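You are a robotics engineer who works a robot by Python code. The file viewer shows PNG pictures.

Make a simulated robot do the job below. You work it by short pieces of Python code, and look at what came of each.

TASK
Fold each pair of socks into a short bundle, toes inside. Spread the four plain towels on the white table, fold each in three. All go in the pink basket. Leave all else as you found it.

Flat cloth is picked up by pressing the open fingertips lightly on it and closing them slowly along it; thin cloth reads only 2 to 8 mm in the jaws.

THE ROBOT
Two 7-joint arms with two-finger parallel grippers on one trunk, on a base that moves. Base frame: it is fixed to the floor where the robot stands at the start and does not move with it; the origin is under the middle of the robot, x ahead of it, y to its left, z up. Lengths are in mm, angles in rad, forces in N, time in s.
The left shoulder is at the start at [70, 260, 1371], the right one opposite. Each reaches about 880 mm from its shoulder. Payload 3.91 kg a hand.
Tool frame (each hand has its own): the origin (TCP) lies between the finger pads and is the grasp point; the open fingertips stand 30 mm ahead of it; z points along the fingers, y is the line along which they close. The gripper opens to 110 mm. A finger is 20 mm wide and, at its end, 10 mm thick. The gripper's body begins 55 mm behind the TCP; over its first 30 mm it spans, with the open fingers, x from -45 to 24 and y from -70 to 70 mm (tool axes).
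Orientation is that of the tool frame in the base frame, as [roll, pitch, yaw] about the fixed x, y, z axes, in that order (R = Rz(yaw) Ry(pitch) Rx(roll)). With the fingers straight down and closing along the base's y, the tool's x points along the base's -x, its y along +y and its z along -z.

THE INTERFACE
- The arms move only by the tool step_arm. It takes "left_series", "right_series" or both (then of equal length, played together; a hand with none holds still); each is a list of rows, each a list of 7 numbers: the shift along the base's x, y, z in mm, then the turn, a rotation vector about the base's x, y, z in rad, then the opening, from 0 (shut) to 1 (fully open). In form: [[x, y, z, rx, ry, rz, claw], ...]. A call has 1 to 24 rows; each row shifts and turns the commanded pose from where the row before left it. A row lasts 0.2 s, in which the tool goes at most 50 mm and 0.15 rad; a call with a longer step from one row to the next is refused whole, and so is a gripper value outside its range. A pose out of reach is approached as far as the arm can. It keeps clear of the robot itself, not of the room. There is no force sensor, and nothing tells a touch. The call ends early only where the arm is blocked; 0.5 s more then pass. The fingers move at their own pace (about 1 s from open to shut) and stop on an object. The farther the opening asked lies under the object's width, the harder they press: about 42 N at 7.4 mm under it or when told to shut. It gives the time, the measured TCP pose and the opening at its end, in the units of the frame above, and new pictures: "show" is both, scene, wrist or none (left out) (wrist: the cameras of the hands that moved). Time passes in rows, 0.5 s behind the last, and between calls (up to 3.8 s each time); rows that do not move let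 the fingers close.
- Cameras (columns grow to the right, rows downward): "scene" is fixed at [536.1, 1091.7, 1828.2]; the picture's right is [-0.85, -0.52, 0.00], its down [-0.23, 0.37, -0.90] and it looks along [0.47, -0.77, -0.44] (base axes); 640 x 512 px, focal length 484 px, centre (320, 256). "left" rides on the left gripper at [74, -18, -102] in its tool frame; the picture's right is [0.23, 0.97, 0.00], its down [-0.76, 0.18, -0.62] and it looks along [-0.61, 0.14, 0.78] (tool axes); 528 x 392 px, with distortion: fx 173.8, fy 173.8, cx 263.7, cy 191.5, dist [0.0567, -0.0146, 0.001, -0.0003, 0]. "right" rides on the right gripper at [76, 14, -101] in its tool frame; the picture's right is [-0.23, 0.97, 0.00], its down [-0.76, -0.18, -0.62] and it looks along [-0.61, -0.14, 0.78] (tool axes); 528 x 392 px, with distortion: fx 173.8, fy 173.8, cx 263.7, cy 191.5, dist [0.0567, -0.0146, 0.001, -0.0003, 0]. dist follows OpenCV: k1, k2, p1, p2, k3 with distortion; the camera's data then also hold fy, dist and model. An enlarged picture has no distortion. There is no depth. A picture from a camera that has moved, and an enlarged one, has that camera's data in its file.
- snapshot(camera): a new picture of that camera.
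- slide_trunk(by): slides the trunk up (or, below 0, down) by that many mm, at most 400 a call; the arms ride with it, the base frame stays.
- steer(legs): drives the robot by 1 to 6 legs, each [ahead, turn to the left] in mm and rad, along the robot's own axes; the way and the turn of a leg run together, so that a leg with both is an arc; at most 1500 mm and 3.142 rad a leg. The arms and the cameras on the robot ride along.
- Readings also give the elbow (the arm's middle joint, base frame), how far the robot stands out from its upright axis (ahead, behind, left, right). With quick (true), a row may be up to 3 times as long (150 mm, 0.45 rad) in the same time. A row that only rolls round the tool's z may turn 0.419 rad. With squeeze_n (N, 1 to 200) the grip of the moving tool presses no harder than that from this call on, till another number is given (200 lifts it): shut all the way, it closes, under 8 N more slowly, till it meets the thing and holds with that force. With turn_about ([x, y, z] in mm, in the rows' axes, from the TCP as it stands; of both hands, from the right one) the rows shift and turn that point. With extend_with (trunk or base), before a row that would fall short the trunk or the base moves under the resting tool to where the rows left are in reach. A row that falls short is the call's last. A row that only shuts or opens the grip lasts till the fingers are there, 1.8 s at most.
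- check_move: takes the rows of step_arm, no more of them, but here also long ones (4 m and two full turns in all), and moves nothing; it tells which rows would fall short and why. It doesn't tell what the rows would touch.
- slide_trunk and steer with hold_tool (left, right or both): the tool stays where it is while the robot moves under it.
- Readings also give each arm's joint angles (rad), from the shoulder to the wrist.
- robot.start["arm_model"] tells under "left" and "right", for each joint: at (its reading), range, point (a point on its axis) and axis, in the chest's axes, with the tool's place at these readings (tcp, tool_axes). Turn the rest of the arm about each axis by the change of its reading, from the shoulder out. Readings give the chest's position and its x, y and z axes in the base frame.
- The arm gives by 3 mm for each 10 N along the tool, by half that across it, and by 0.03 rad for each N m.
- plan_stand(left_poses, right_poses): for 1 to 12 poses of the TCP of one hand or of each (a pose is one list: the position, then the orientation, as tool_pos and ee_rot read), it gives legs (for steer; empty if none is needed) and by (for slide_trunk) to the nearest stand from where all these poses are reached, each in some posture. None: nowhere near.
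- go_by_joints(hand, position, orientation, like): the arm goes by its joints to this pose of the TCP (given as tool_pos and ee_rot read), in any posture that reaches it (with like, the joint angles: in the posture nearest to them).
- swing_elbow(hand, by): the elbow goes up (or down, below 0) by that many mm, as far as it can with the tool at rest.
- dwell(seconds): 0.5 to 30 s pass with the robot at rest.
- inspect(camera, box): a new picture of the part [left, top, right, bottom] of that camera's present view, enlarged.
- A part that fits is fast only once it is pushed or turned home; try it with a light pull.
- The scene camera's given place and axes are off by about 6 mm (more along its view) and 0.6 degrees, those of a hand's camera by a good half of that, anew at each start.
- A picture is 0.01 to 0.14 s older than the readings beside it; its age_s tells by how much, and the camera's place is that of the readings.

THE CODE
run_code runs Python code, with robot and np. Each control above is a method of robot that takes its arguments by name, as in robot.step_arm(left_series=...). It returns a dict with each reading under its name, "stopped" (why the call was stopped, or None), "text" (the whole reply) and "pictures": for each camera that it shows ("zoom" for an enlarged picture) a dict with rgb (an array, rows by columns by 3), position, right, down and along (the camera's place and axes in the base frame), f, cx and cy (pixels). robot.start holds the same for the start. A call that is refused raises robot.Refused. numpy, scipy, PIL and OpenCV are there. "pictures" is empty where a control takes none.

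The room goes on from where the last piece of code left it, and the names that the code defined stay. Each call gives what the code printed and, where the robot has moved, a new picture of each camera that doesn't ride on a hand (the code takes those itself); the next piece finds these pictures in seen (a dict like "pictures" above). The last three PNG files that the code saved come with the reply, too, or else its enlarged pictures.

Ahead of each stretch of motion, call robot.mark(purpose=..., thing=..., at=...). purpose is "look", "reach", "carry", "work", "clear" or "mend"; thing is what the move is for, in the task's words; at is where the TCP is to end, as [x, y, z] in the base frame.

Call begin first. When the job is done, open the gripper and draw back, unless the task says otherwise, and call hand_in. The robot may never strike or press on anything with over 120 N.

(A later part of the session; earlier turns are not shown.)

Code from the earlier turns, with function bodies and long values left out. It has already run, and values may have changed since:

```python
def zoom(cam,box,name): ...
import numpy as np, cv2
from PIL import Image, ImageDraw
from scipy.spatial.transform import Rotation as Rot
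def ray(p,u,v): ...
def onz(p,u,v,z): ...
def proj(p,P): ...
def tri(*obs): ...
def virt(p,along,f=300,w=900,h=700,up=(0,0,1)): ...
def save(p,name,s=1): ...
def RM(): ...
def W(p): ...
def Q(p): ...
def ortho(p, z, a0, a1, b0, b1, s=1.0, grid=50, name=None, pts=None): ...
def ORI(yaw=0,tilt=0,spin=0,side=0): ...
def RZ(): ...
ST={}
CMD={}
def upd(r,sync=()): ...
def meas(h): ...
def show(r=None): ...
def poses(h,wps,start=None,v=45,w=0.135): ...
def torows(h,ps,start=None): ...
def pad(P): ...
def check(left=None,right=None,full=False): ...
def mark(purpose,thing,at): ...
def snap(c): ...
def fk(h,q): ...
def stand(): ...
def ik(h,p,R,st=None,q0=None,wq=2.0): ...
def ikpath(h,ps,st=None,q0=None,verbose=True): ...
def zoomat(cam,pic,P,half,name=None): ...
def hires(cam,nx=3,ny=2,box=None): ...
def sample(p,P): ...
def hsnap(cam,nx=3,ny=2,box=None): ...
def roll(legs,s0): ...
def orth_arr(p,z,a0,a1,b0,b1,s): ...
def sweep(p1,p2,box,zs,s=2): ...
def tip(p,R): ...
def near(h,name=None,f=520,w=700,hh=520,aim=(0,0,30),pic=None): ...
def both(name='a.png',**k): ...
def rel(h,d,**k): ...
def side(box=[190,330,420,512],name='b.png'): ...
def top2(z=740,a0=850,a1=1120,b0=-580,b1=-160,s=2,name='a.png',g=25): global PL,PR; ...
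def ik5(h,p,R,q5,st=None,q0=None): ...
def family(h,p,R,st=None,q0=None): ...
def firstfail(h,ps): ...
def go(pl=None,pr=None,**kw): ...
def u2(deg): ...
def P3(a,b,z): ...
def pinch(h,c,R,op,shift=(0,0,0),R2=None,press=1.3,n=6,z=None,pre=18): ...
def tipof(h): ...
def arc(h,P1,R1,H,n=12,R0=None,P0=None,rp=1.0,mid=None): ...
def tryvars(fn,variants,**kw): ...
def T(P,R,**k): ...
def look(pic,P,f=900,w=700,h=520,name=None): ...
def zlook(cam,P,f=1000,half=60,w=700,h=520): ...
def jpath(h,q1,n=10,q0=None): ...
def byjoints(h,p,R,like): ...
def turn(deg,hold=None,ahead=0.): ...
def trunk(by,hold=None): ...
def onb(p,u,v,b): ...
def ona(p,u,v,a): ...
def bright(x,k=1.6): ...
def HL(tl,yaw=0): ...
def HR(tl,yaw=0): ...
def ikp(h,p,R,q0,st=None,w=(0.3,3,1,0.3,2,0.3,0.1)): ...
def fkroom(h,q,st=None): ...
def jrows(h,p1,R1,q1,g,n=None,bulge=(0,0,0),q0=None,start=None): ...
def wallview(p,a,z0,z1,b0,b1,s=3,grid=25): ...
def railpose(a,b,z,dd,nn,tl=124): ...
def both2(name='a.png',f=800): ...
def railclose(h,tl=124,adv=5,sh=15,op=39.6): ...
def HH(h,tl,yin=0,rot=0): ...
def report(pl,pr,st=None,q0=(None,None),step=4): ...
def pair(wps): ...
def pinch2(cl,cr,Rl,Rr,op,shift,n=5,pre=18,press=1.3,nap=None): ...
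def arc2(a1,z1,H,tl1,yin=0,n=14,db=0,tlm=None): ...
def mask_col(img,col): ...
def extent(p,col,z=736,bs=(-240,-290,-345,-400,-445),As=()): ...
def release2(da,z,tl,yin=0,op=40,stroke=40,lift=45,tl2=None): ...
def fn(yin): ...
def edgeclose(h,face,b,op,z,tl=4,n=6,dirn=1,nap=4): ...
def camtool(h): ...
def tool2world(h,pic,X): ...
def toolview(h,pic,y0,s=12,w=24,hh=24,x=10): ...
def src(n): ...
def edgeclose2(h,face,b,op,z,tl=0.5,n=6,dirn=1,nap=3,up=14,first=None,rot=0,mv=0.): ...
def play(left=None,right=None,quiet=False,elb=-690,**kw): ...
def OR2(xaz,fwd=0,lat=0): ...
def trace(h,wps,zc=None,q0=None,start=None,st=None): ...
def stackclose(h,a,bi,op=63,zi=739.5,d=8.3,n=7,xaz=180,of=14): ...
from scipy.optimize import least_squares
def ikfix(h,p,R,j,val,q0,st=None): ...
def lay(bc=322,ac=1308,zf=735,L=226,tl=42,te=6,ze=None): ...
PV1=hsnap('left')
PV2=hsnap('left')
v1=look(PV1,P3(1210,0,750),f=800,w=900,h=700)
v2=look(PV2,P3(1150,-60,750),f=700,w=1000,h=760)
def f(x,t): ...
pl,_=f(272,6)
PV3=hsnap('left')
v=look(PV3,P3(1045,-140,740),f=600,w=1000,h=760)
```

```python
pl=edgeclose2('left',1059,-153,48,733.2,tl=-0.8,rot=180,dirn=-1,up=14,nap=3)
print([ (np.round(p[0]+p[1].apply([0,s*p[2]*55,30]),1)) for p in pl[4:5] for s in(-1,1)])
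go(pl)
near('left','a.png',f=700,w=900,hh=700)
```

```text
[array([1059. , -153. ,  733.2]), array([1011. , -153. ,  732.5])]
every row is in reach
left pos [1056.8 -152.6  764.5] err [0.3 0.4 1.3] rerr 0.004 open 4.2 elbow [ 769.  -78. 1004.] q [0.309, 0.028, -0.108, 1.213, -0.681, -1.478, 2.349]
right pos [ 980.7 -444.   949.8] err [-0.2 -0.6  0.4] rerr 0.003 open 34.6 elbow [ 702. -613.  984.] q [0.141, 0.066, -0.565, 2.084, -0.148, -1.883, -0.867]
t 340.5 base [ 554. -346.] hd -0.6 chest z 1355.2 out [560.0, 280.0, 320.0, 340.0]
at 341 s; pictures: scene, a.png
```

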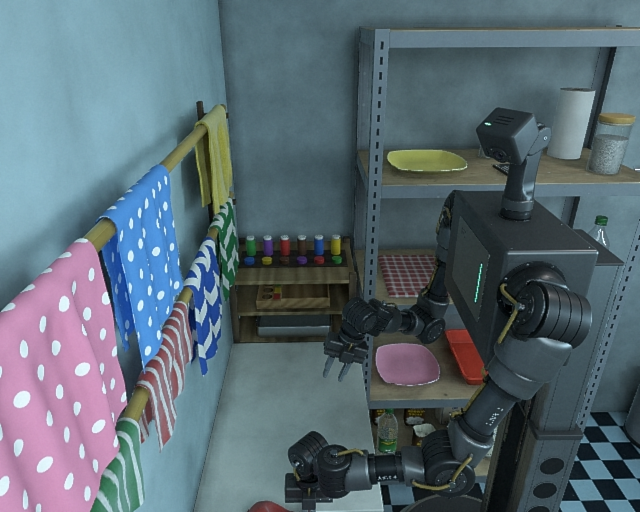

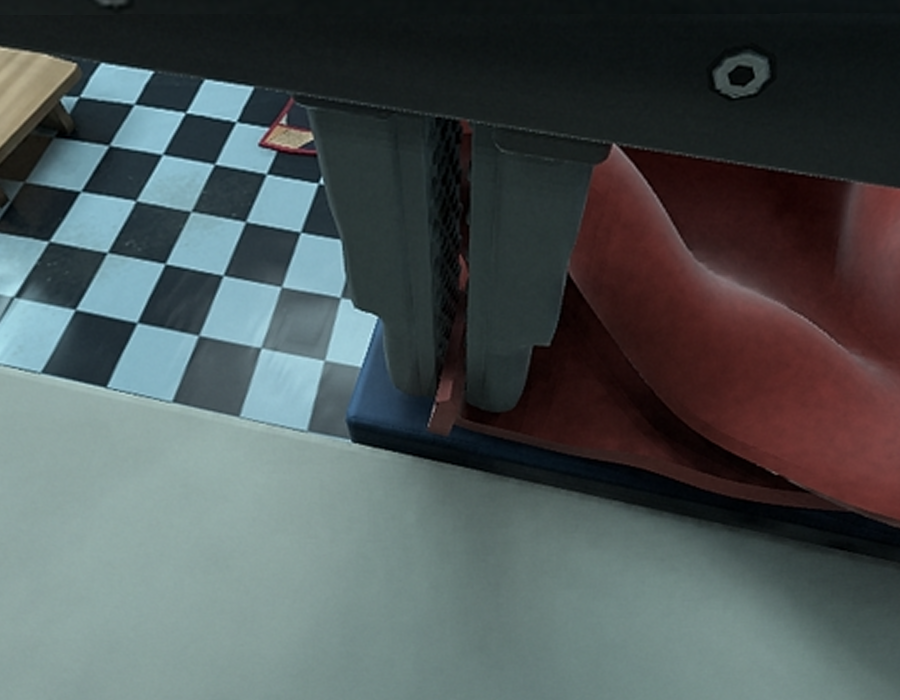

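```python
mark('carry','red towel',[1110,-260,1170])
def wl(t1,t2,t3):
    return [T([1065,-170,790],OR2(255,12,0),n=3),T([1085,-205,860],OR2(205,t1,0),n=7),T([1110,-240,950],OR2(145,t2,0),n=8),T([1135,-255,1060],OR2(100,t3,0),n=7),T([1140,-255,1150],OR2(90,t3+8,0),n=3)]
for v in [(28,40,52)]:
    trace('left',wl(*v)); pl=poses('left',wl(*v)); check(pl[:24],None)
```

```text
[1065. -170.  790.] [ 0.23  0.05 -0.15  1.51 -0.81 -1.5   2.28] err 0.0 [744. -73. 995.] 
   [1085. -205.  860.] [ 0.35  0.24 -0.52  1.73 -1.01 -1.42  2.05] err 0.0 [ 778.  -13. 1015.] 
   [1110. -240.  950.] [ 0.45  0.12 -0.47  1.85 -1.44 -1.59  1.19] err 0.0 [ 814.  -57. 1027.] 
   [1135. -255. 1060.] [ 0.46 -0.06 -0.29  2.01 -1.44 -1.76  0.21] err 0.0 [ 820. -119. 1031.] 
   [1140. -255. 1150.] [ 0.5  -0.2  -0.17  2.15 -1.36 -1.84 -0.17] err 0.0 [ 830. -165. 1045.] CAM
every row is in reach
at 341 s; pictures: scene
```

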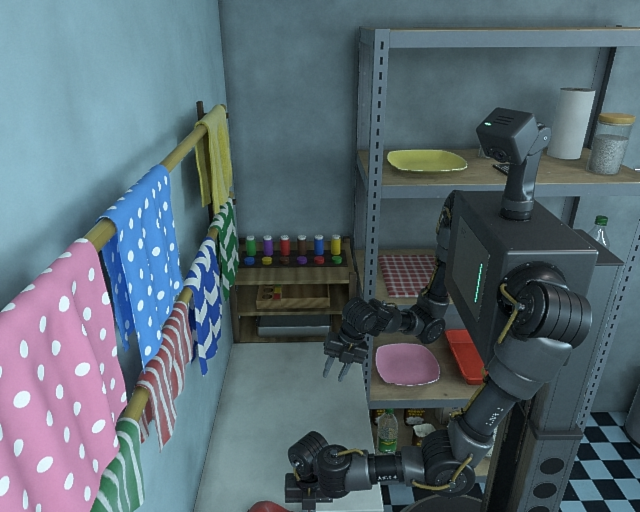

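```python
w=wl(28,42,56)
go(poses('left',w[:3]))
pl=poses('left',w[3:]); check(pl,None)
```

```text
every row is in reach
Traceback (most recent call last):
  File "code152", line 2, in <module>
    go(poses('left',w[:3]))
    ~~^^^^^^^^^^^^^^^^^^^^^
  File "code32", line 5, in go
    return play(pl,pr,**kw)
  File "code125", line 7, in play
    return _play0(left,right,quiet,**kw)
Refused: row 11 steps farther than a row can; nothing moved
at 341 s; pictures: scene
```

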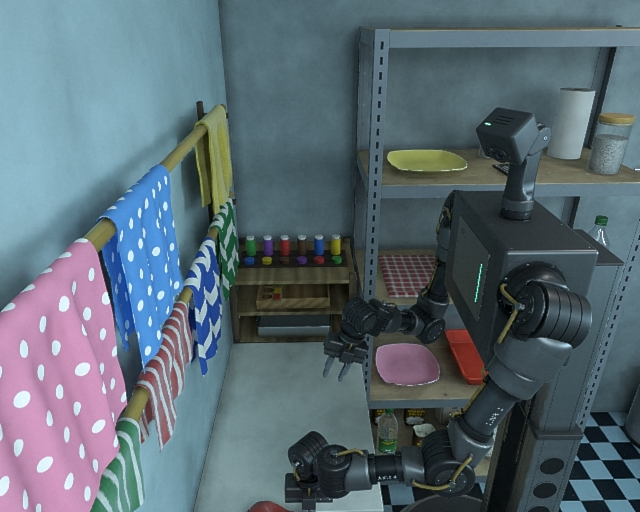

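```python
_poses0=poses
def poses(h,wps,start=None,**k):
    s=start or CMD[h]; p,R=np.array(s[0]),s[1]; out=[]
    for w in wps:
        w=dict(w); p1=np.array(w.get('p',p)); R1=w.get('R',R)
        if 'n' in w: w['n']=max(w['n'],int(np.ceil(np.linalg.norm(p1-p)/49)),int(np.ceil((R1*R.inv()).magnitude()/0.147)))
        out.append(w); p,R=p1,R1
    return _poses0(h,out,start=start,**k)
w=wl(28,42,56)
go(poses('left',w[:3]))
pl=poses('left',w[3:]); check(pl,None)
```

```text
every row is in reach
left pos [1090.9 -239.9  972.9] err [1.  0.1 0.6] rerr 0.004 open 3.8 elbow [ 829.  -13. 1042.] q [0.511, 0.244, -0.693, 1.881, -1.176, -1.529, 1.15]
right pos [ 980.8 -443.9  949.7] err [-0.  -0.6  0.3] rerr 0.003 open 34.6 elbow [ 702. -613.  984.] q [0.141, 0.066, -0.565, 2.084, -0.148, -1.885, -0.867]
t 344.8 base [ 554. -346.] hd -0.6 chest z 1354.8 out [570.0, 280.0, 400.0, 340.0]
every row is in reach
at 345 s; pictures: scene
```

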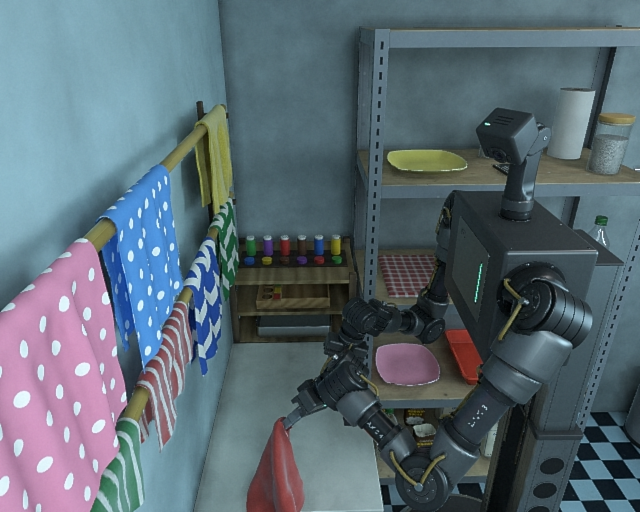

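```python
go(pl)
p=robot.inspect(camera='scene',box=[190,300,350,512])['pictures']['zoom']; save(p,'a.png',1.5)
PRr=hsnap('right'); save(look(PRr,P3(1140,-255,900),f=400,w=900,h=760),'b.png')
PLr=hsnap('left'); save(look(PLr,P3(1140,-255,950),f=600,w=900,h=760),'c.png')
```

```text
every row is in reach
left pos [1114.5 -254.6 1164. ] err [1.4 0.4 0.8] rerr 0.004 open 3.8 elbow [ 882.  -12. 1085.] q [0.7, 0.25, -0.759, 2.178, -0.681, -1.754, -0.11]
right pos [ 980.6 -444.1  949.6] err [-0.2 -0.7  0.2] rerr 0.003 open 34.6 elbow [ 702. -613.  984.] q [0.141, 0.066, -0.565, 2.084, -0.148, -1.885, -0.867]
t 349.6 base [ 554. -346.] hd -0.6 chest z 1354.7 out [590.0, 280.0, 410.0, 340.0]
at 352 s; pictures: scene, a.png, b.png, c.png
```

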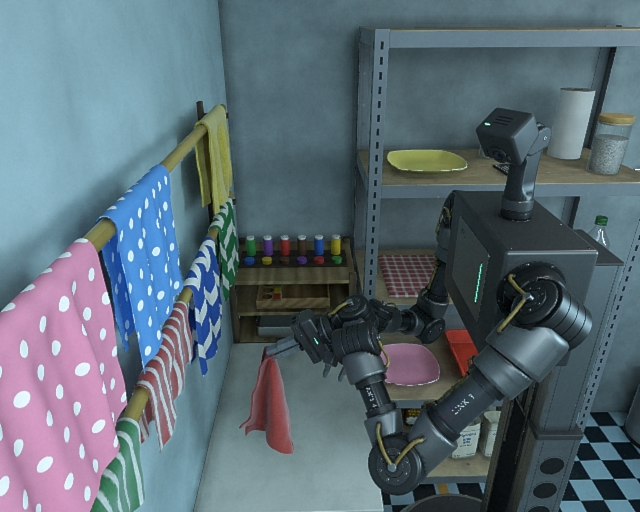

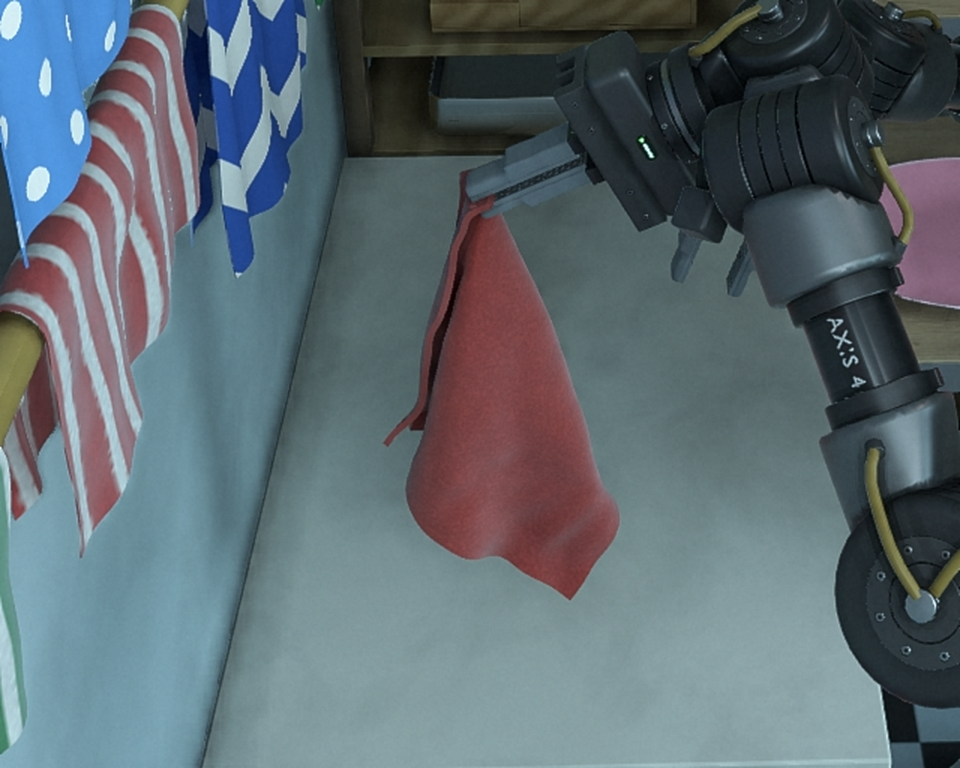

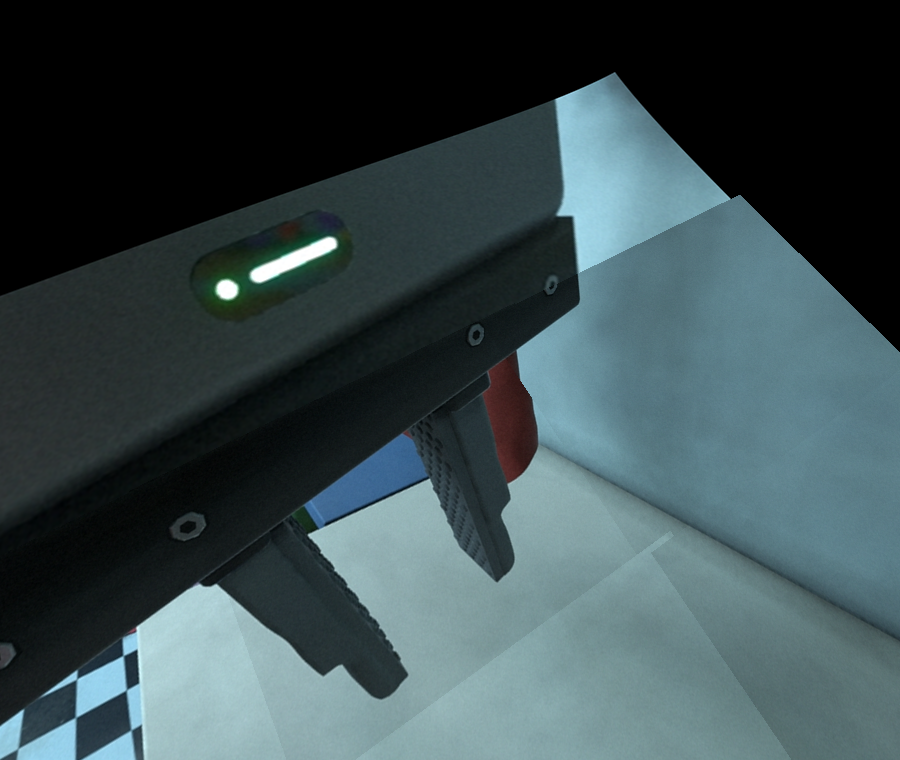

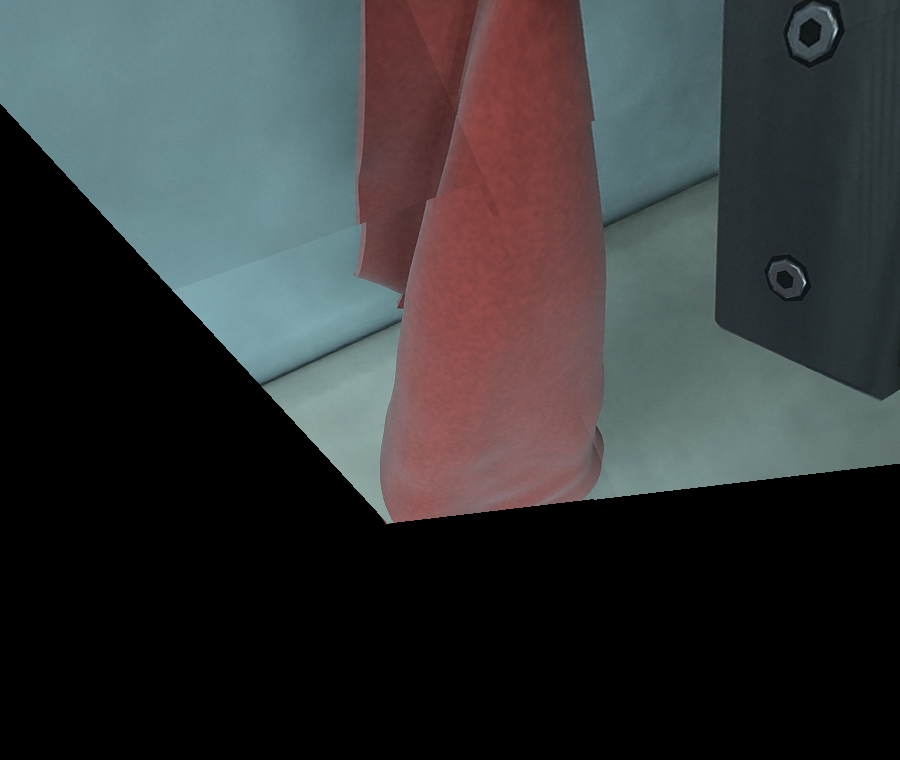

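```python
S1=robot.inspect(camera='scene',box=[225,335,315,465])['pictures']['zoom']; save(S1,'a.png',1.5)
L1=zlook('left',P3(1160,-260,930),f=800,half=80,w=900,h=760); save(L1,'c.png')
print(S1['rgb'].shape)
for z in (1150,1000,900,800):
    print(z,[np.round(x) for x in proj(S1,W(P3(1140,-255,z)))] if 'proj' in globals() else None)
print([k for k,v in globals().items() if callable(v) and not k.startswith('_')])
```

```text
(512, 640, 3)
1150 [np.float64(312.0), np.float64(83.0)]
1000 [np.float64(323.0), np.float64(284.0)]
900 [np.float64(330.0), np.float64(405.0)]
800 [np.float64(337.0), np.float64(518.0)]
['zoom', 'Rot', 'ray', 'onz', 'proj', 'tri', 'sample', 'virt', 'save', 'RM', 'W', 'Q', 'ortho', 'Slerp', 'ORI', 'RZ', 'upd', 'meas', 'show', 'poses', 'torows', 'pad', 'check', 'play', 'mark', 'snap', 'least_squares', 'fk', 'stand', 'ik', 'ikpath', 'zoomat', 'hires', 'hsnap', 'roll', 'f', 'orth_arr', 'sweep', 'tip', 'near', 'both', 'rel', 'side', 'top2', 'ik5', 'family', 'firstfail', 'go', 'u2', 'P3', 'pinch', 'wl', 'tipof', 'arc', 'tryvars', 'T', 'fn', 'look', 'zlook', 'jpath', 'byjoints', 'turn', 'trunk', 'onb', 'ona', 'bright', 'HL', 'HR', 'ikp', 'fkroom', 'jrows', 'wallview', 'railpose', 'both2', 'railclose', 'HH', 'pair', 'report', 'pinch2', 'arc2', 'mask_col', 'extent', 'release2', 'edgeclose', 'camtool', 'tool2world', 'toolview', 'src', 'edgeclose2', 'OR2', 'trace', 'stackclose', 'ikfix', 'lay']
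at 357 s; pictures: a.png, c.png
```

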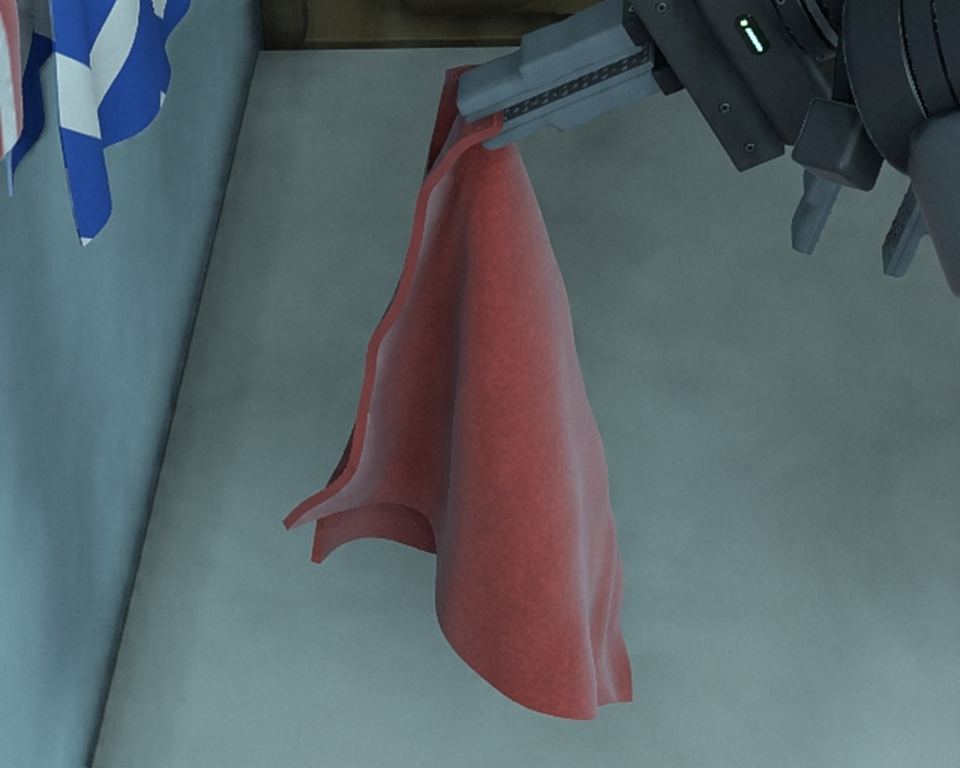

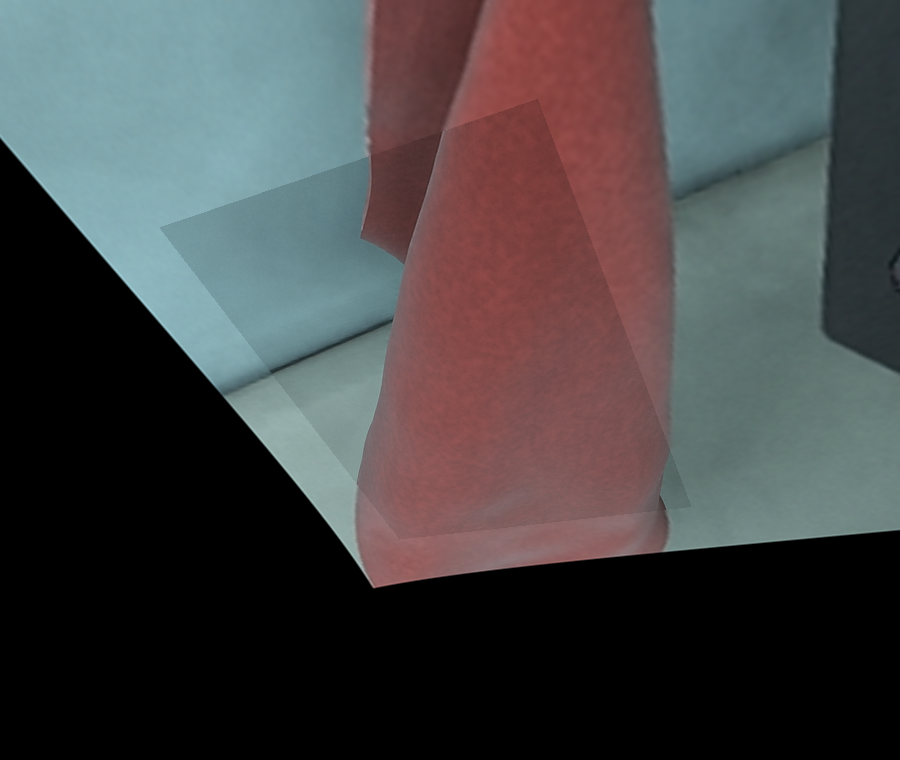

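```python
A=tri((S1,190,350),(L1,362,238)); print(A)
try: print(Q(A[0]) if isinstance(A,tuple) else Q(A))
except Exception as e: print(e)
for b in(-240,-260,-280,-300,-320): print(b,onb(S1,210,375,b),onb(S1,420,467,b))
```

```text
(array([1167.80852137,  447.51450158,  949.84731836]), [0.8, 0.8])
[1224.48883973 -254.30897169  949.84731836]
-240 [1210.51898382 -240.          942.54508601] [1084.11760862 -240.          861.77751641]
-260 [1214.42218434 -260.          922.16305176] [1085.11186896 -260.          839.53673633]
-280 [1218.32538486 -280.          901.7810175 ] [1086.10612931 -280.          817.29595625]
-300 [1222.22858537 -300.          881.39898325] [1087.10038965 -300.          795.05517618]
-320 [1226.13178589 -320.          861.01694899] [1088.09465   -320.         772.8143961]
at 357 s; pictures: none, as the robot has not moved
```

```python
ims=[robot.inspect(camera='scene',box=[230,335,310,465])['pictures']['zoom']['rgb'][:,140:470] for i in range(4)]
Image.fromarray(np.hstack(ims)).save('a.png')
def AZ(az,tl,xaz=None,spin=0):
    """fingers tilted from straight down by tl toward azimuth az; spin 0: camera on the underside, +90: camera to the left of the fingers"""
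    t=np.radians(tl); f=u2(az)*np.sin(t)+P3(0,0,-np.cos(t)); x0=-u2(az)*np.cos(t)+P3(0,0,-np.sin(t)); l=u2(az+90); s=np.radians(spin)
    x=x0*np.cos(s)+l*np.sin(s); return Rot.from_matrix(np.stack([x,np.cross(f,x),f],1))
print((AZ(0,60,spin=90)*CMD['left'][1].inv()).magnitude())
for az,tl,P in [(-90,55,[1110,-260,1150]),(-100,45,[1100,-260,1130]),(-80,60,[1110,-260,1150])]:
    print(az,tl); trace('left',[T([1125,-258,1150],AZ(az/2,(60+tl)/2,spin=90),n=7),T(P,AZ(az,tl,spin=90),n=7)])
for az,tl in [(90,70),(80,70),(70,80),(90,55)]:
    print('R',az,tl); trace('right',[T([1050,-440,960],AZ(az*0.6,tl*0.7,spin=-30),n=10),T([1100,-380,960],AZ(az,tl),n=10)])
```

```text
0.06981317007977329
-90 55
   [1125. -258. 1150.] [ 0.48 -0.37 -0.    2.16  0.79 -1.97 -2.93] err 0.2 [ 815. -224. 1056.] 
   [1110. -260. 1150.] [ 0.51 -0.37 -0.06  2.02  0.47 -1.98 -2.97] err 126.8 [ 825. -226. 1063.] 
-100 45
   [1125. -258. 1150.] [ 0.5  -0.37 -0.    2.13  0.66 -1.98 -2.87] err 15.1 [ 820. -224. 1060.] 
   [1100. -260. 1130.] [ 0.51 -0.37 -0.04  1.93  0.21 -1.98 -2.97] err 135.5 [ 823. -225. 1062.] 
-80 60
   [1125. -258. 1150.] [ 0.43 -0.37 -0.06  2.2   0.85 -1.87 -2.91] err 0.3 [ 801. -226. 1049.] 
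   [1110. -260. 1150.] [ 0.48 -0.37 -0.07  2.1   0.63 -1.98 -2.97] err 105.1 [ 816. -226. 1058.] 
R 90 70
   [1050. -440.  960.] [ 0.2  -0.37  0.03  1.99  1.25 -1.91 -2.68] err 0.1 [ 722. -469. 1015.] 
   [1100. -380.  960.] [ 0.84 -0.37  0.81  0.79  1.11 -1.98 -2.97] err 72.3 [ 905. -491. 1130.] 
R 80 70
   [1050. -440.  960.] [ 0.18 -0.37 -0.03  2.03  1.39 -1.83 -2.69] err 0.1 [ 715. -468. 1014.] 
   [1100. -380.  960.] [ 0.47 -0.37  0.07  1.52  1.44 -1.98 -2.63] err 82.1 [ 809. -472. 1053.] 
R 70 80
   [1050. -440.  960.] [ 0.16 -0.37 -0.03  2.08  1.44 -1.83 -2.67] err 23.5 [ 710. -468. 1012.] 
   [1100. -380.  960.] [ 0.37 -0.37  0.02  1.73  1.44 -1.98 -2.44] err 106.1 [ 779. -470. 1037.] 
R 90 55
   [1050. -440.  960.] [ 0.16 -0.37 -0.01  2.03  0.67 -1.85 -2.1 ] err 0.0 [ 709. -468. 1012.] 
   [1100. -380.  960.] [ 0.59 -0.37  0.14  1.29  1.25 -1.98 -2.67] err 50.1 [ 844. -474. 1077.]
at 357 s; pictures: a.png
```

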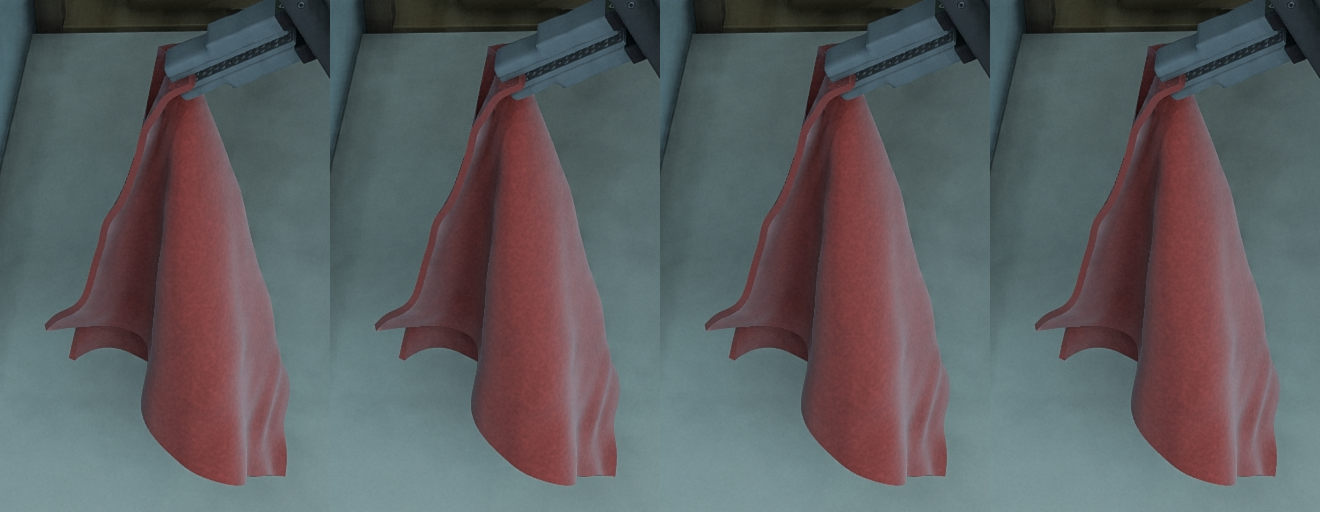

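```python
def elbow(h,q,st=None):
    P,M=fkroom(h,q,st)[:2]; return ikpath(h,[[P,M,0]],st,q,verbose=False)[0][2]
def ikall(h,p,R,st=None,N=25,seed=0,show=True,ref=None):
    rg=np.array(robot.start['arm_model'][h]['range']); rs=np.random.RandomState(seed); sols=[]
    ref=np.array([0.5,0.1,-0.3,1.4,0,-1.0,0] if ref is None else ref); wt=np.array([.3,1,.7,.2,.7,.3,.2])
    def F(q):
        P,M=fkroom(h,q,st)[:2]; return np.r_[P-p,(M*R.inv()).as_rotvec()*300,(q-ref)*wt*0.7]
    for i in range(N):
        q0=np.array([rs.uniform(0,1.3),rs.uniform(-.2,1),rs.uniform(-1.5,1),rs.uniform(.5,2.2),rs.uniform(-1.3,1.3),rs.uniform(-1.8,1),rs.uniform(-2.8,2.8)])
        s=least_squares(F,q0,bounds=(rg[:,0]+.03,rg[:,1]-.03),max_nfev=40)
        if np.linalg.norm(s.fun[:6])<1.5 and not any(np.abs(s.x-x).max()<0.25 for x in sols): sols.append(s.x)
    if show:
        for x in sols: print('    ',x.round(2),elbow(h,x,st).round())
    return sols
import time; t0=time.time()
for az,tl,P in [(-90,55,[1100,-260,1130]),(-90,25,[1100,-260,1110]),(-60,55,[1100,-260,1130])]:
    R=AZ(az,tl,spin=90); print('L',az,tl); ikall('left',tip(P3(*P),R),R,N=10)
for az,tl in [(90,65),(90,85),(65,75)]:
    R=AZ(az,tl); print('R',az,tl); ikall('right',tip(P3(1100,-330,900),R),R,N=10)
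print(time.time()-t0)
```

```text
L -90 55
     [ 1.14  0.67 -0.98  1.7  -1.14  0.27 -0.59] [ 919.  128. 1240.]
     [ 1.37  0.75 -1.4   1.74 -0.8   0.37 -0.48] [ 921.  148. 1299.]
L -90 25
     [ 1.47  0.48 -1.29  1.66 -1.41  0.09 -0.38] [ 976.   59. 1327.]
     [ 1.81  0.48 -1.89  1.73 -0.9   0.29 -0.22] [ 969.   61. 1427.]
L -60 55
     [ 0.93  0.69 -0.78  2.09 -1.1  -0.33 -0.08] [ 887.  137. 1191.]
R 90 65
     [ 0.76  0.28 -0.93  1.02 -1.    0.27  0.27] [ 890. -687. 1099.]
     [ 0.85  0.34 -1.22  1.1  -0.75  0.4   0.47] [ 902. -707. 1120.]
     [ 0.67  0.14 -0.46  0.87 -1.3  -0.04 -0.01] [ 877. -645. 1077.]
R 90 85
     [ 0.8   0.24 -1.26  0.76 -0.65  0.91  0.32] [ 896. -671. 1101.]
     [ 0.82  0.28 -1.41  0.84 -0.39  0.93  0.53] [ 895. -683. 1104.]
     [ 0.92 -0.23  1.44  0.3   1.13 -1.63  2.97] [ 924. -552. 1132.]
     [ 0.81  0.16 -1.09  0.56 -0.97  0.89  0.03] [ 905. -642. 1105.]
R 65 75
     [ 0.35  0.27 -0.62  1.38 -0.65  0.02  0.31] [ 771. -691. 1017.]
     [ 0.44  0.37 -0.89  1.41 -0.43  0.09  0.47] [ 793. -722. 1037.]
     [ 0.26  0.06 -0.19  1.31 -0.99 -0.17  0.05] [ 749. -625.  998.]
3.7731242179870605
at 357 s; pictures: none, as the robot has not moved
```

```python
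RL=AZ(-95,55,spin=90); pL=tip(P3(1100,-245,1130),RL); qL=ikall('left',pL,RL,N=8,ref=[1.1,.65,-.95,1.7,-1.1,.27,-.6])[0]
RR=AZ(80,70); pR=tip(P3(1075,-450,935),RR); sR=ikall('right',pR,RR,N=8,ref=[0.4,0.1,-0.35,1.3,-1.1,-0.04,0])
def jshow(h,q1,n=8,q0=None):
    q0=np.array(ST[h+'_joint angles'] if q0 is None else q0)
    for i in range(n+1):
        q=q0+(q1-q0)*i/n; P,M=fkroom(h,q)[:2]; print('  ',(P+M.apply([0,0,30])).round(),M.apply([0,0,1]).round(2),'wrist',(P-M.apply([0,0,190])).round(),'elb',elbow(h,q).round())
jshow('left',qL); print(); 
qR=min(sR,key=lambda q:abs(q[4]+1.1)); jshow('right',qR)
```

```text
[ 1.19  0.68 -1.04  1.62 -1.17  0.39 -0.7 ] [ 923.  129. 1255.]
     [ 1.36  0.74 -1.35  1.66 -0.91  0.48 -0.61] [ 923.  145. 1297.]
     [ 0.46  0.49 -0.49  1.39 -1.12  0.19  0.32] [ 796. -773. 1063.]
     [ 0.69  0.71 -1.13  1.49 -0.56  0.4   0.62] [ 825. -831. 1128.]
   [1142. -257. 1151.] [ 0.9  -0.   -0.44] wrist [ 944. -256. 1248.] elb [ 884.  -14. 1085.]
   [1163. -288. 1149.] [ 0.89 -0.18 -0.42] wrist [ 968. -247. 1241.] elb [ 897.    5. 1104.]
   [1174. -311. 1140.] [ 0.83 -0.35 -0.43] wrist [ 992. -234. 1235.] elb [ 907.   23. 1124.]
   [1176. -324. 1127.] [ 0.73 -0.49 -0.48] wrist [1016. -216. 1232.] elb [ 916.   42. 1145.]
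   [1170. -326. 1114.] [ 0.59 -0.6  -0.53] wrist [1040. -194. 1231.] elb [ 922.   60. 1167.]
   [1158. -317. 1104.] [ 0.44 -0.68 -0.59] wrist [1062. -167. 1233.] elb [ 926.   78. 1189.]
   [1141. -299. 1101.] [ 0.27 -0.74 -0.62] wrist [1083. -137. 1238.] elb [ 928.   96. 1211.]
   [1121. -274. 1110.] [ 0.09 -0.78 -0.62] wrist [1101. -103. 1246.] elb [ 927.  113. 1233.]
   [1100. -245. 1130.] [-0.07 -0.82 -0.57] wrist [1116.  -65. 1256.] elb [ 923.  129. 1255.]

   [ 990. -446.  921.] [ 0.33  0.   -0.94] wrist [ 917. -447. 1129.] elb [ 700. -614.  984.]
   [1043. -441.  915.] [ 0.48  0.06 -0.87] wrist [ 936. -455. 1107.] elb [ 715. -635.  988.]
   [1082. -432.  910.] [ 0.58  0.17 -0.8 ] wrist [ 955. -469. 1086.] elb [ 729. -655.  994.]
   [1108. -421.  906.] [ 0.62  0.3  -0.73] wrist [ 972. -488. 1065.] elb [ 743. -676. 1002.]
   [1120. -413.  901.] [ 0.59  0.45 -0.67] wrist [ 989. -513. 1047.] elb [ 755. -696. 1011.]
   [1119. -410.  899.] [ 0.52  0.6  -0.61] wrist [1005. -542. 1032.] elb [ 767. -716. 1022.]
   [1109. -415.  901.] [ 0.41  0.73 -0.54] wrist [1019. -576. 1021.] elb [ 778. -735. 1034.]
   [1093. -428.  913.] [ 0.28  0.84 -0.46] wrist [1030. -613. 1013.] elb [ 787. -755. 1048.]
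   [1075. -450.  935.] [ 0.16  0.93 -0.34] wrist [1039. -654. 1010.] elb [ 796. -773. 1063.]
at 357 s; pictures: none, as the robot has not moved
```

```python
RL=AZ(-95,55,spin=90); pL=tip(P3(1090,-175,1130),RL); qL=ikall('left',pL,RL,N=8,ref=[1.1,.65,-.95,1.7,-1.1,.27,-.6])
qL=min(qL,key=lambda q:abs(q[4]+1.1))
RR=AZ(75,70); pR=tip(P3(1075,-365,925),RR); sR=ikall('right',pR,RR,N=10,ref=[0.4,0.0,-0.25,1.3,-1.2,-0.1,0])
qR=min(sR,key=lambda q:abs(q[4]+1.2)); jshow('right',qR,4); jshow('left',qL,4)
mark('work','red towel',pL)
byjoints('left',pL,RL,qL)
```

```text
[ 1.16  0.81 -0.98  1.61 -1.24  0.48 -0.81] [ 892.  169. 1260.]
     [ 0.38  0.31 -0.44  1.45 -1.03 -0.05  0.33] [ 781. -708. 1026.]
     [ 0.49  0.46 -0.8   1.5  -0.73  0.09  0.51] [ 804. -757. 1058.]
     [ 0.33  0.15 -0.14  1.4  -1.27 -0.21  0.19] [ 771. -658. 1010.]
   [ 990. -446.  921.] [ 0.33  0.   -0.94] wrist [ 917. -447. 1129.] elb [ 700. -614.  984.]
   [1072. -431.  908.] [ 0.53  0.14 -0.84] wrist [ 956. -462. 1092.] elb [ 719. -625.  989.]
   [1111. -403.  896.] [ 0.56  0.39 -0.73] wrist [ 987. -489. 1057.] elb [ 737. -636.  995.]
   [1108. -376.  897.] [ 0.45  0.68 -0.58] wrist [1010. -524. 1025.] elb [ 755. -647. 1002.]
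   [1075. -365.  925.] [ 0.24  0.91 -0.34] wrist [1021. -565. 1000.] elb [ 771. -658. 1010.]
   [1142. -257. 1151.] [ 0.9  -0.   -0.44] wrist [ 944. -256. 1248.] elb [ 884.  -14. 1085.]
   [1178. -295. 1133.] [ 0.83 -0.34 -0.45] wrist [ 996. -220. 1231.] elb [ 903.   35. 1125.]
   [1174. -289. 1101.] [ 0.59 -0.58 -0.57] wrist [1045. -163. 1226.] elb [ 912.   83. 1169.]
   [1140. -243. 1090.] [ 0.25 -0.71 -0.66] wrist [1084.  -86. 1234.] elb [ 908.  128. 1215.]
   [1090. -175. 1130.] [-0.07 -0.82 -0.57] wrist [1106.    5. 1256.] elb [ 892.  169. 1260.]
Traceback (most recent call last):
  File "code160", line 6, in <module>
    byjoints('left',pL,RL,qL)
    ~~~~~~~~^^^^^^^^^^^^^^^^^
  File "code45", line 3, in byjoints
    r=robot.go_by_joints(hand=h,position=[float(x) for x in W(p)],orientation=[float(x) for x in (RZ()*R).as_euler('xyz')],like=[float(x) for x in like])
Refused: it found no way there; nothing moved
at 357 s; pictures: scene
```

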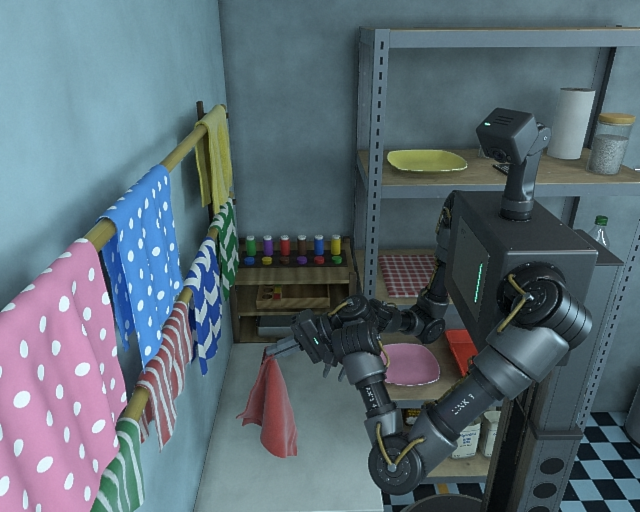

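```python
pl=jrows('left',pL,RL,qL,0.,bulge=(-25,25,35)); print(len(pl)); report(pl,None)
r=check(pl,None)
```

```text
16
left maxerr 166.1 elbow b -230.0 -5.0 q2min -0.37 |q5|max 0.8 q6min -1.98 end [ 0.49 -0.37  0.17  2.03  0.19 -1.98 -2.97] [ 819. -219. 1056.]
left hand would fall short: row 4, 6, 7, 8, 9, 10, 11, 12, 13, 14 (row 4: the arm would meet the robot's body; short by 2.0 mm and 0.07 rad; another posture of the arm reaches the last pose; with extend_with the robot looks for a place from which the rows are in reach)
at 357 s; pictures: scene
```

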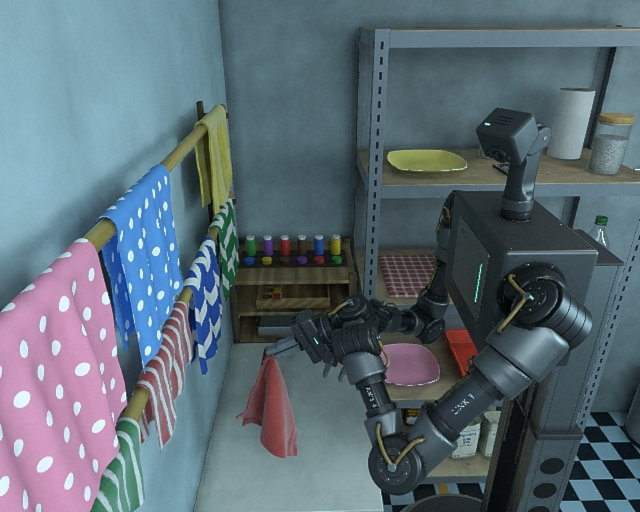

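```python
for bg in [(0,0,0),(0,0,-20),(10,-15,-15),(0,0,15)]:
    pl=jrows('left',pL,RL,qL,0.,bulge=bg); print(bg,len(pl)); report(pl,None); r=check(pl,None)
```

```text
(0, 0, 0) 16
left maxerr 0.0 elbow b 1.0 154.0 q2min 0.29 |q5|max 1.4 q6min -1.62 end [ 1.08  0.75 -0.79  1.58 -1.4   0.41 -0.86] [ 896.  154. 1236.]
every row is in reach
(0, 0, -20) 16
left maxerr 0.1 elbow b 5.0 175.0 q2min 0.31 |q5|max 1.15 q6min -1.61 end [ 1.23  0.84 -1.11  1.63 -1.15  0.52 -0.78] [ 891.  175. 1275.]
every row is in reach
(10, -15, -15) 16
left maxerr 0.1 elbow b 3.0 175.0 q2min 0.3 |q5|max 1.15 q6min -1.61 end [ 1.22  0.84 -1.1   1.63 -1.15  0.52 -0.78] [ 891.  175. 1274.]
every row is in reach
(0, 0, 15) 16
left maxerr 0.0 elbow b -3.0 150.0 q2min 0.28 |q5|max 1.44 q6min -1.62 end [ 1.06  0.73 -0.74  1.57 -1.44  0.39 -0.87] [ 897.  150. 1230.]
every row is in reach
at 357 s; pictures: scene
```

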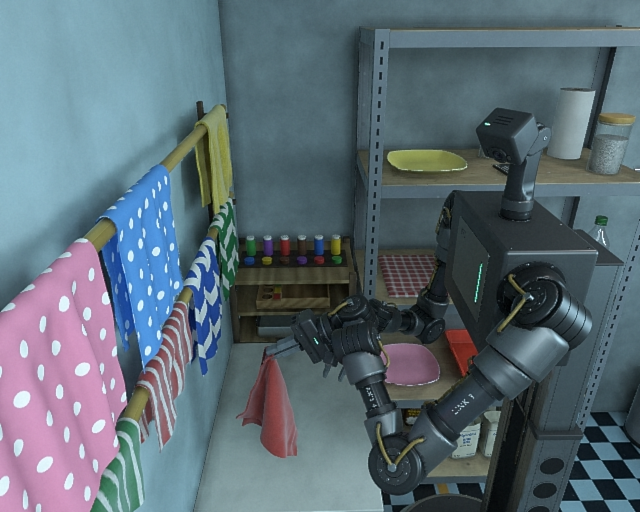

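```python
pl=jrows('left',pL,RL,qL,0.,bulge=(0,0,-5)); go(pl)
mark('reach','red towel',pR)
byjoints('right',pR,RR,qR)
```

```text
every row is in reach
left pos [1093.1 -149.3 1147.7] err [0.9 1.2 0.5] rerr 0.005 open 3.8 elbow [ 892.  170. 1266.] q [1.192, 0.808, -1.028, 1.607, -1.222, 0.494, -0.812]
right pos [ 980.6 -443.8  949.7] err [-0.3 -0.4  0.3] rerr 0.003 open 34.6 elbow [ 702. -613.  984.] q [0.141, 0.066, -0.565, 2.084, -0.148, -1.885, -0.867]
t 360.4 base [ 554. -346.] hd -0.6 chest z 1354.9 out [650.0, 280.0, 600.0, 340.0]
left pos [1093.8 -149.9 1147.4] err [1.7 0.7 0.2] rerr 0.002 open 3.8 elbow [ 892.  170. 1265.] q [1.189, 0.808, -1.026, 1.607, -1.218, 0.496, -0.81]
right pos [1068.3 -392.6  935.1] err [0. 0. 0.] rerr 0.000 open 34.6 elbow [ 773. -664. 1011.] q [0.332, 0.168, -0.164, 1.403, -1.255, -0.197, 0.209]
t 363.1 base [ 554. -346.] hd -0.6 chest z 1354.6 out [650.0, 280.0, 600.0, 380.0]
at 363 s; pictures: scene
```

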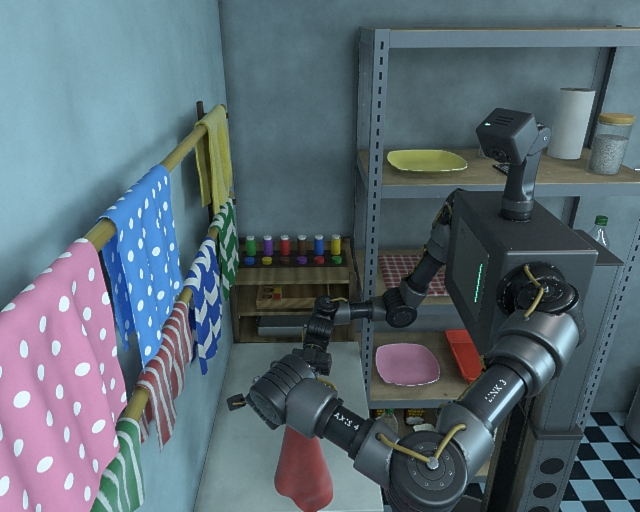

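```python
Pc=P3(1085,-235,915)
R1=zlook('right',Pc,f=700,half=90,w=900,h=760); save(R1,'a.png')
L1=zlook('left',Pc,f=900,half=70,w=900,h=760); save(L1,'b.png')
S1=robot.inspect(camera='scene',box=[250,410,360,512])['pictures']['zoom']; save(S1,'c.png',1.3)
```

```text
at 367 s; pictures: a.png, b.png, c.png
```

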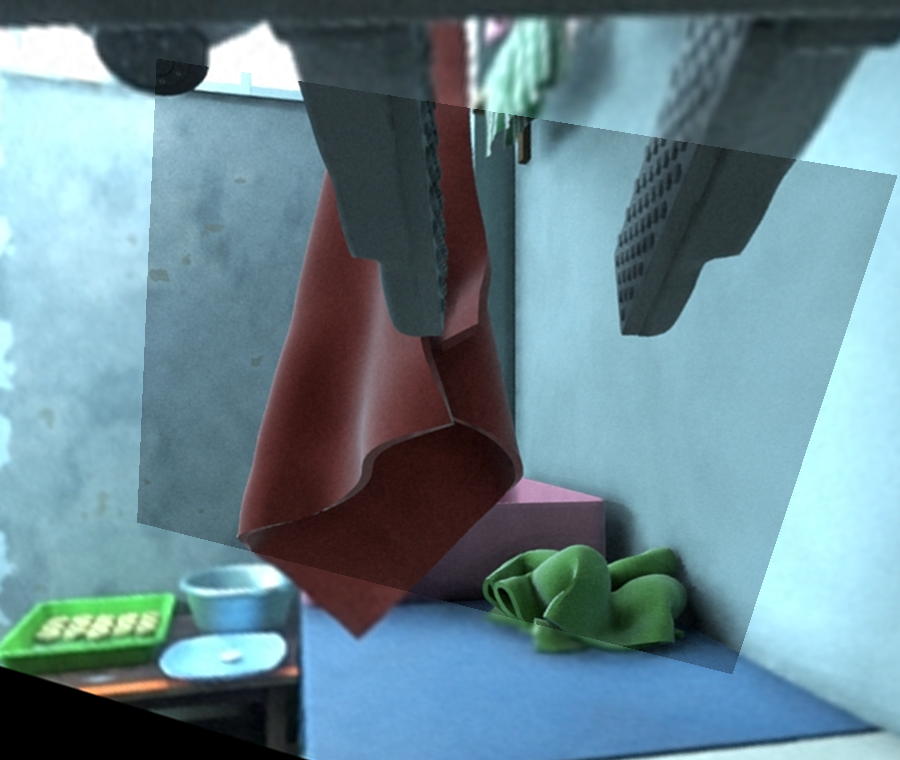

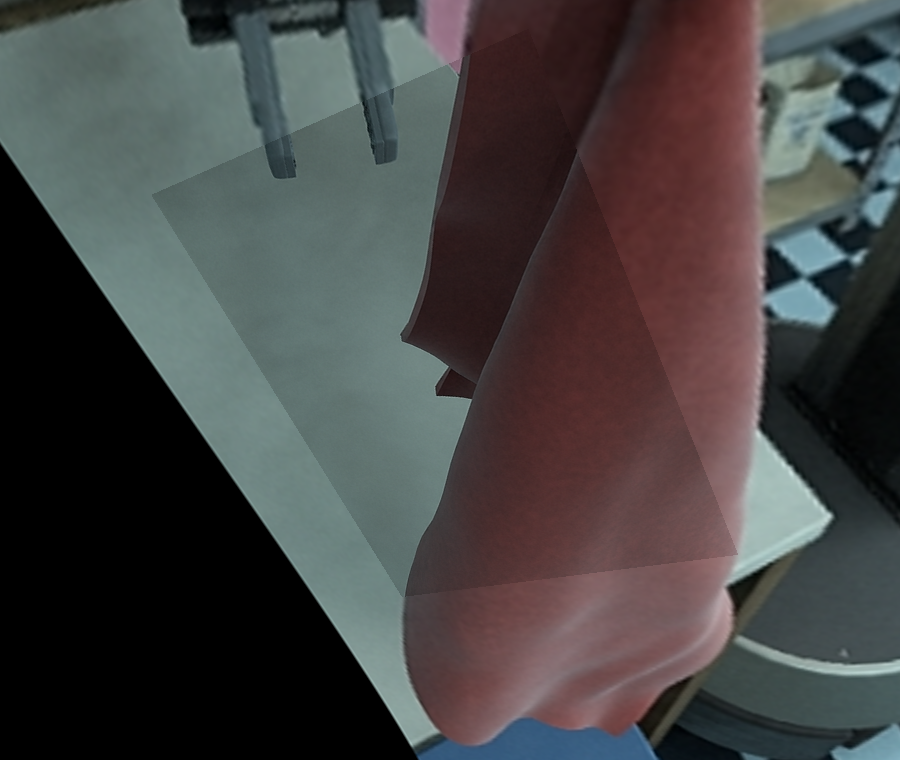

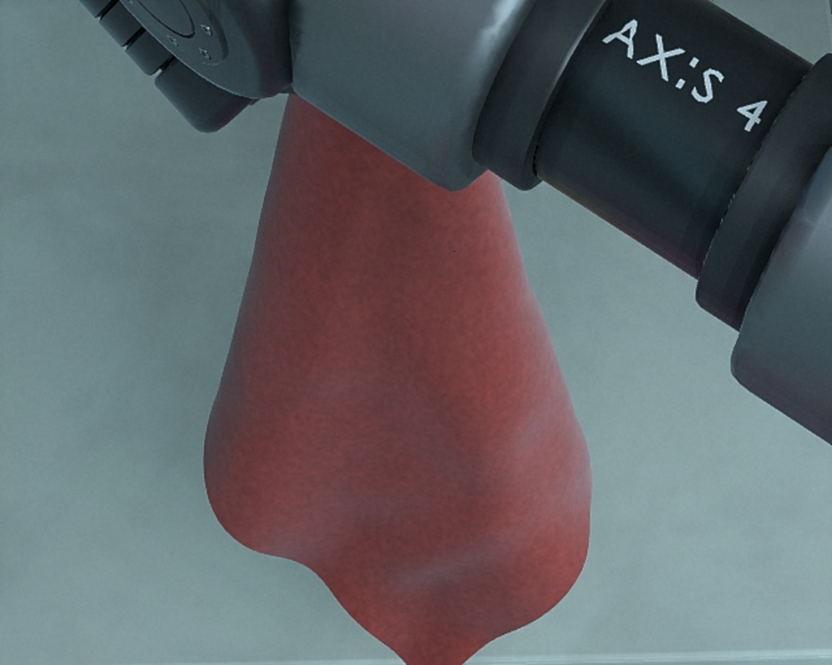

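```python
Pc=P3(1090,-245,915)
R1=zlook('right',Pc,f=1100,half=60,w=900,h=760); 
L1=zlook('left',Pc,f=1500,half=45,w=900,h=760)
save(R1,'a.png'); save(L1,'b.png')
R2=zlook('right',Pc,f=1100,half=60,w=900,h=760); print(np.abs(R1['rgb'].astype(int)-R2['rgb']).mean())
```

```text
6.009004873294347
at 367 s; pictures: a.png, b.png
```

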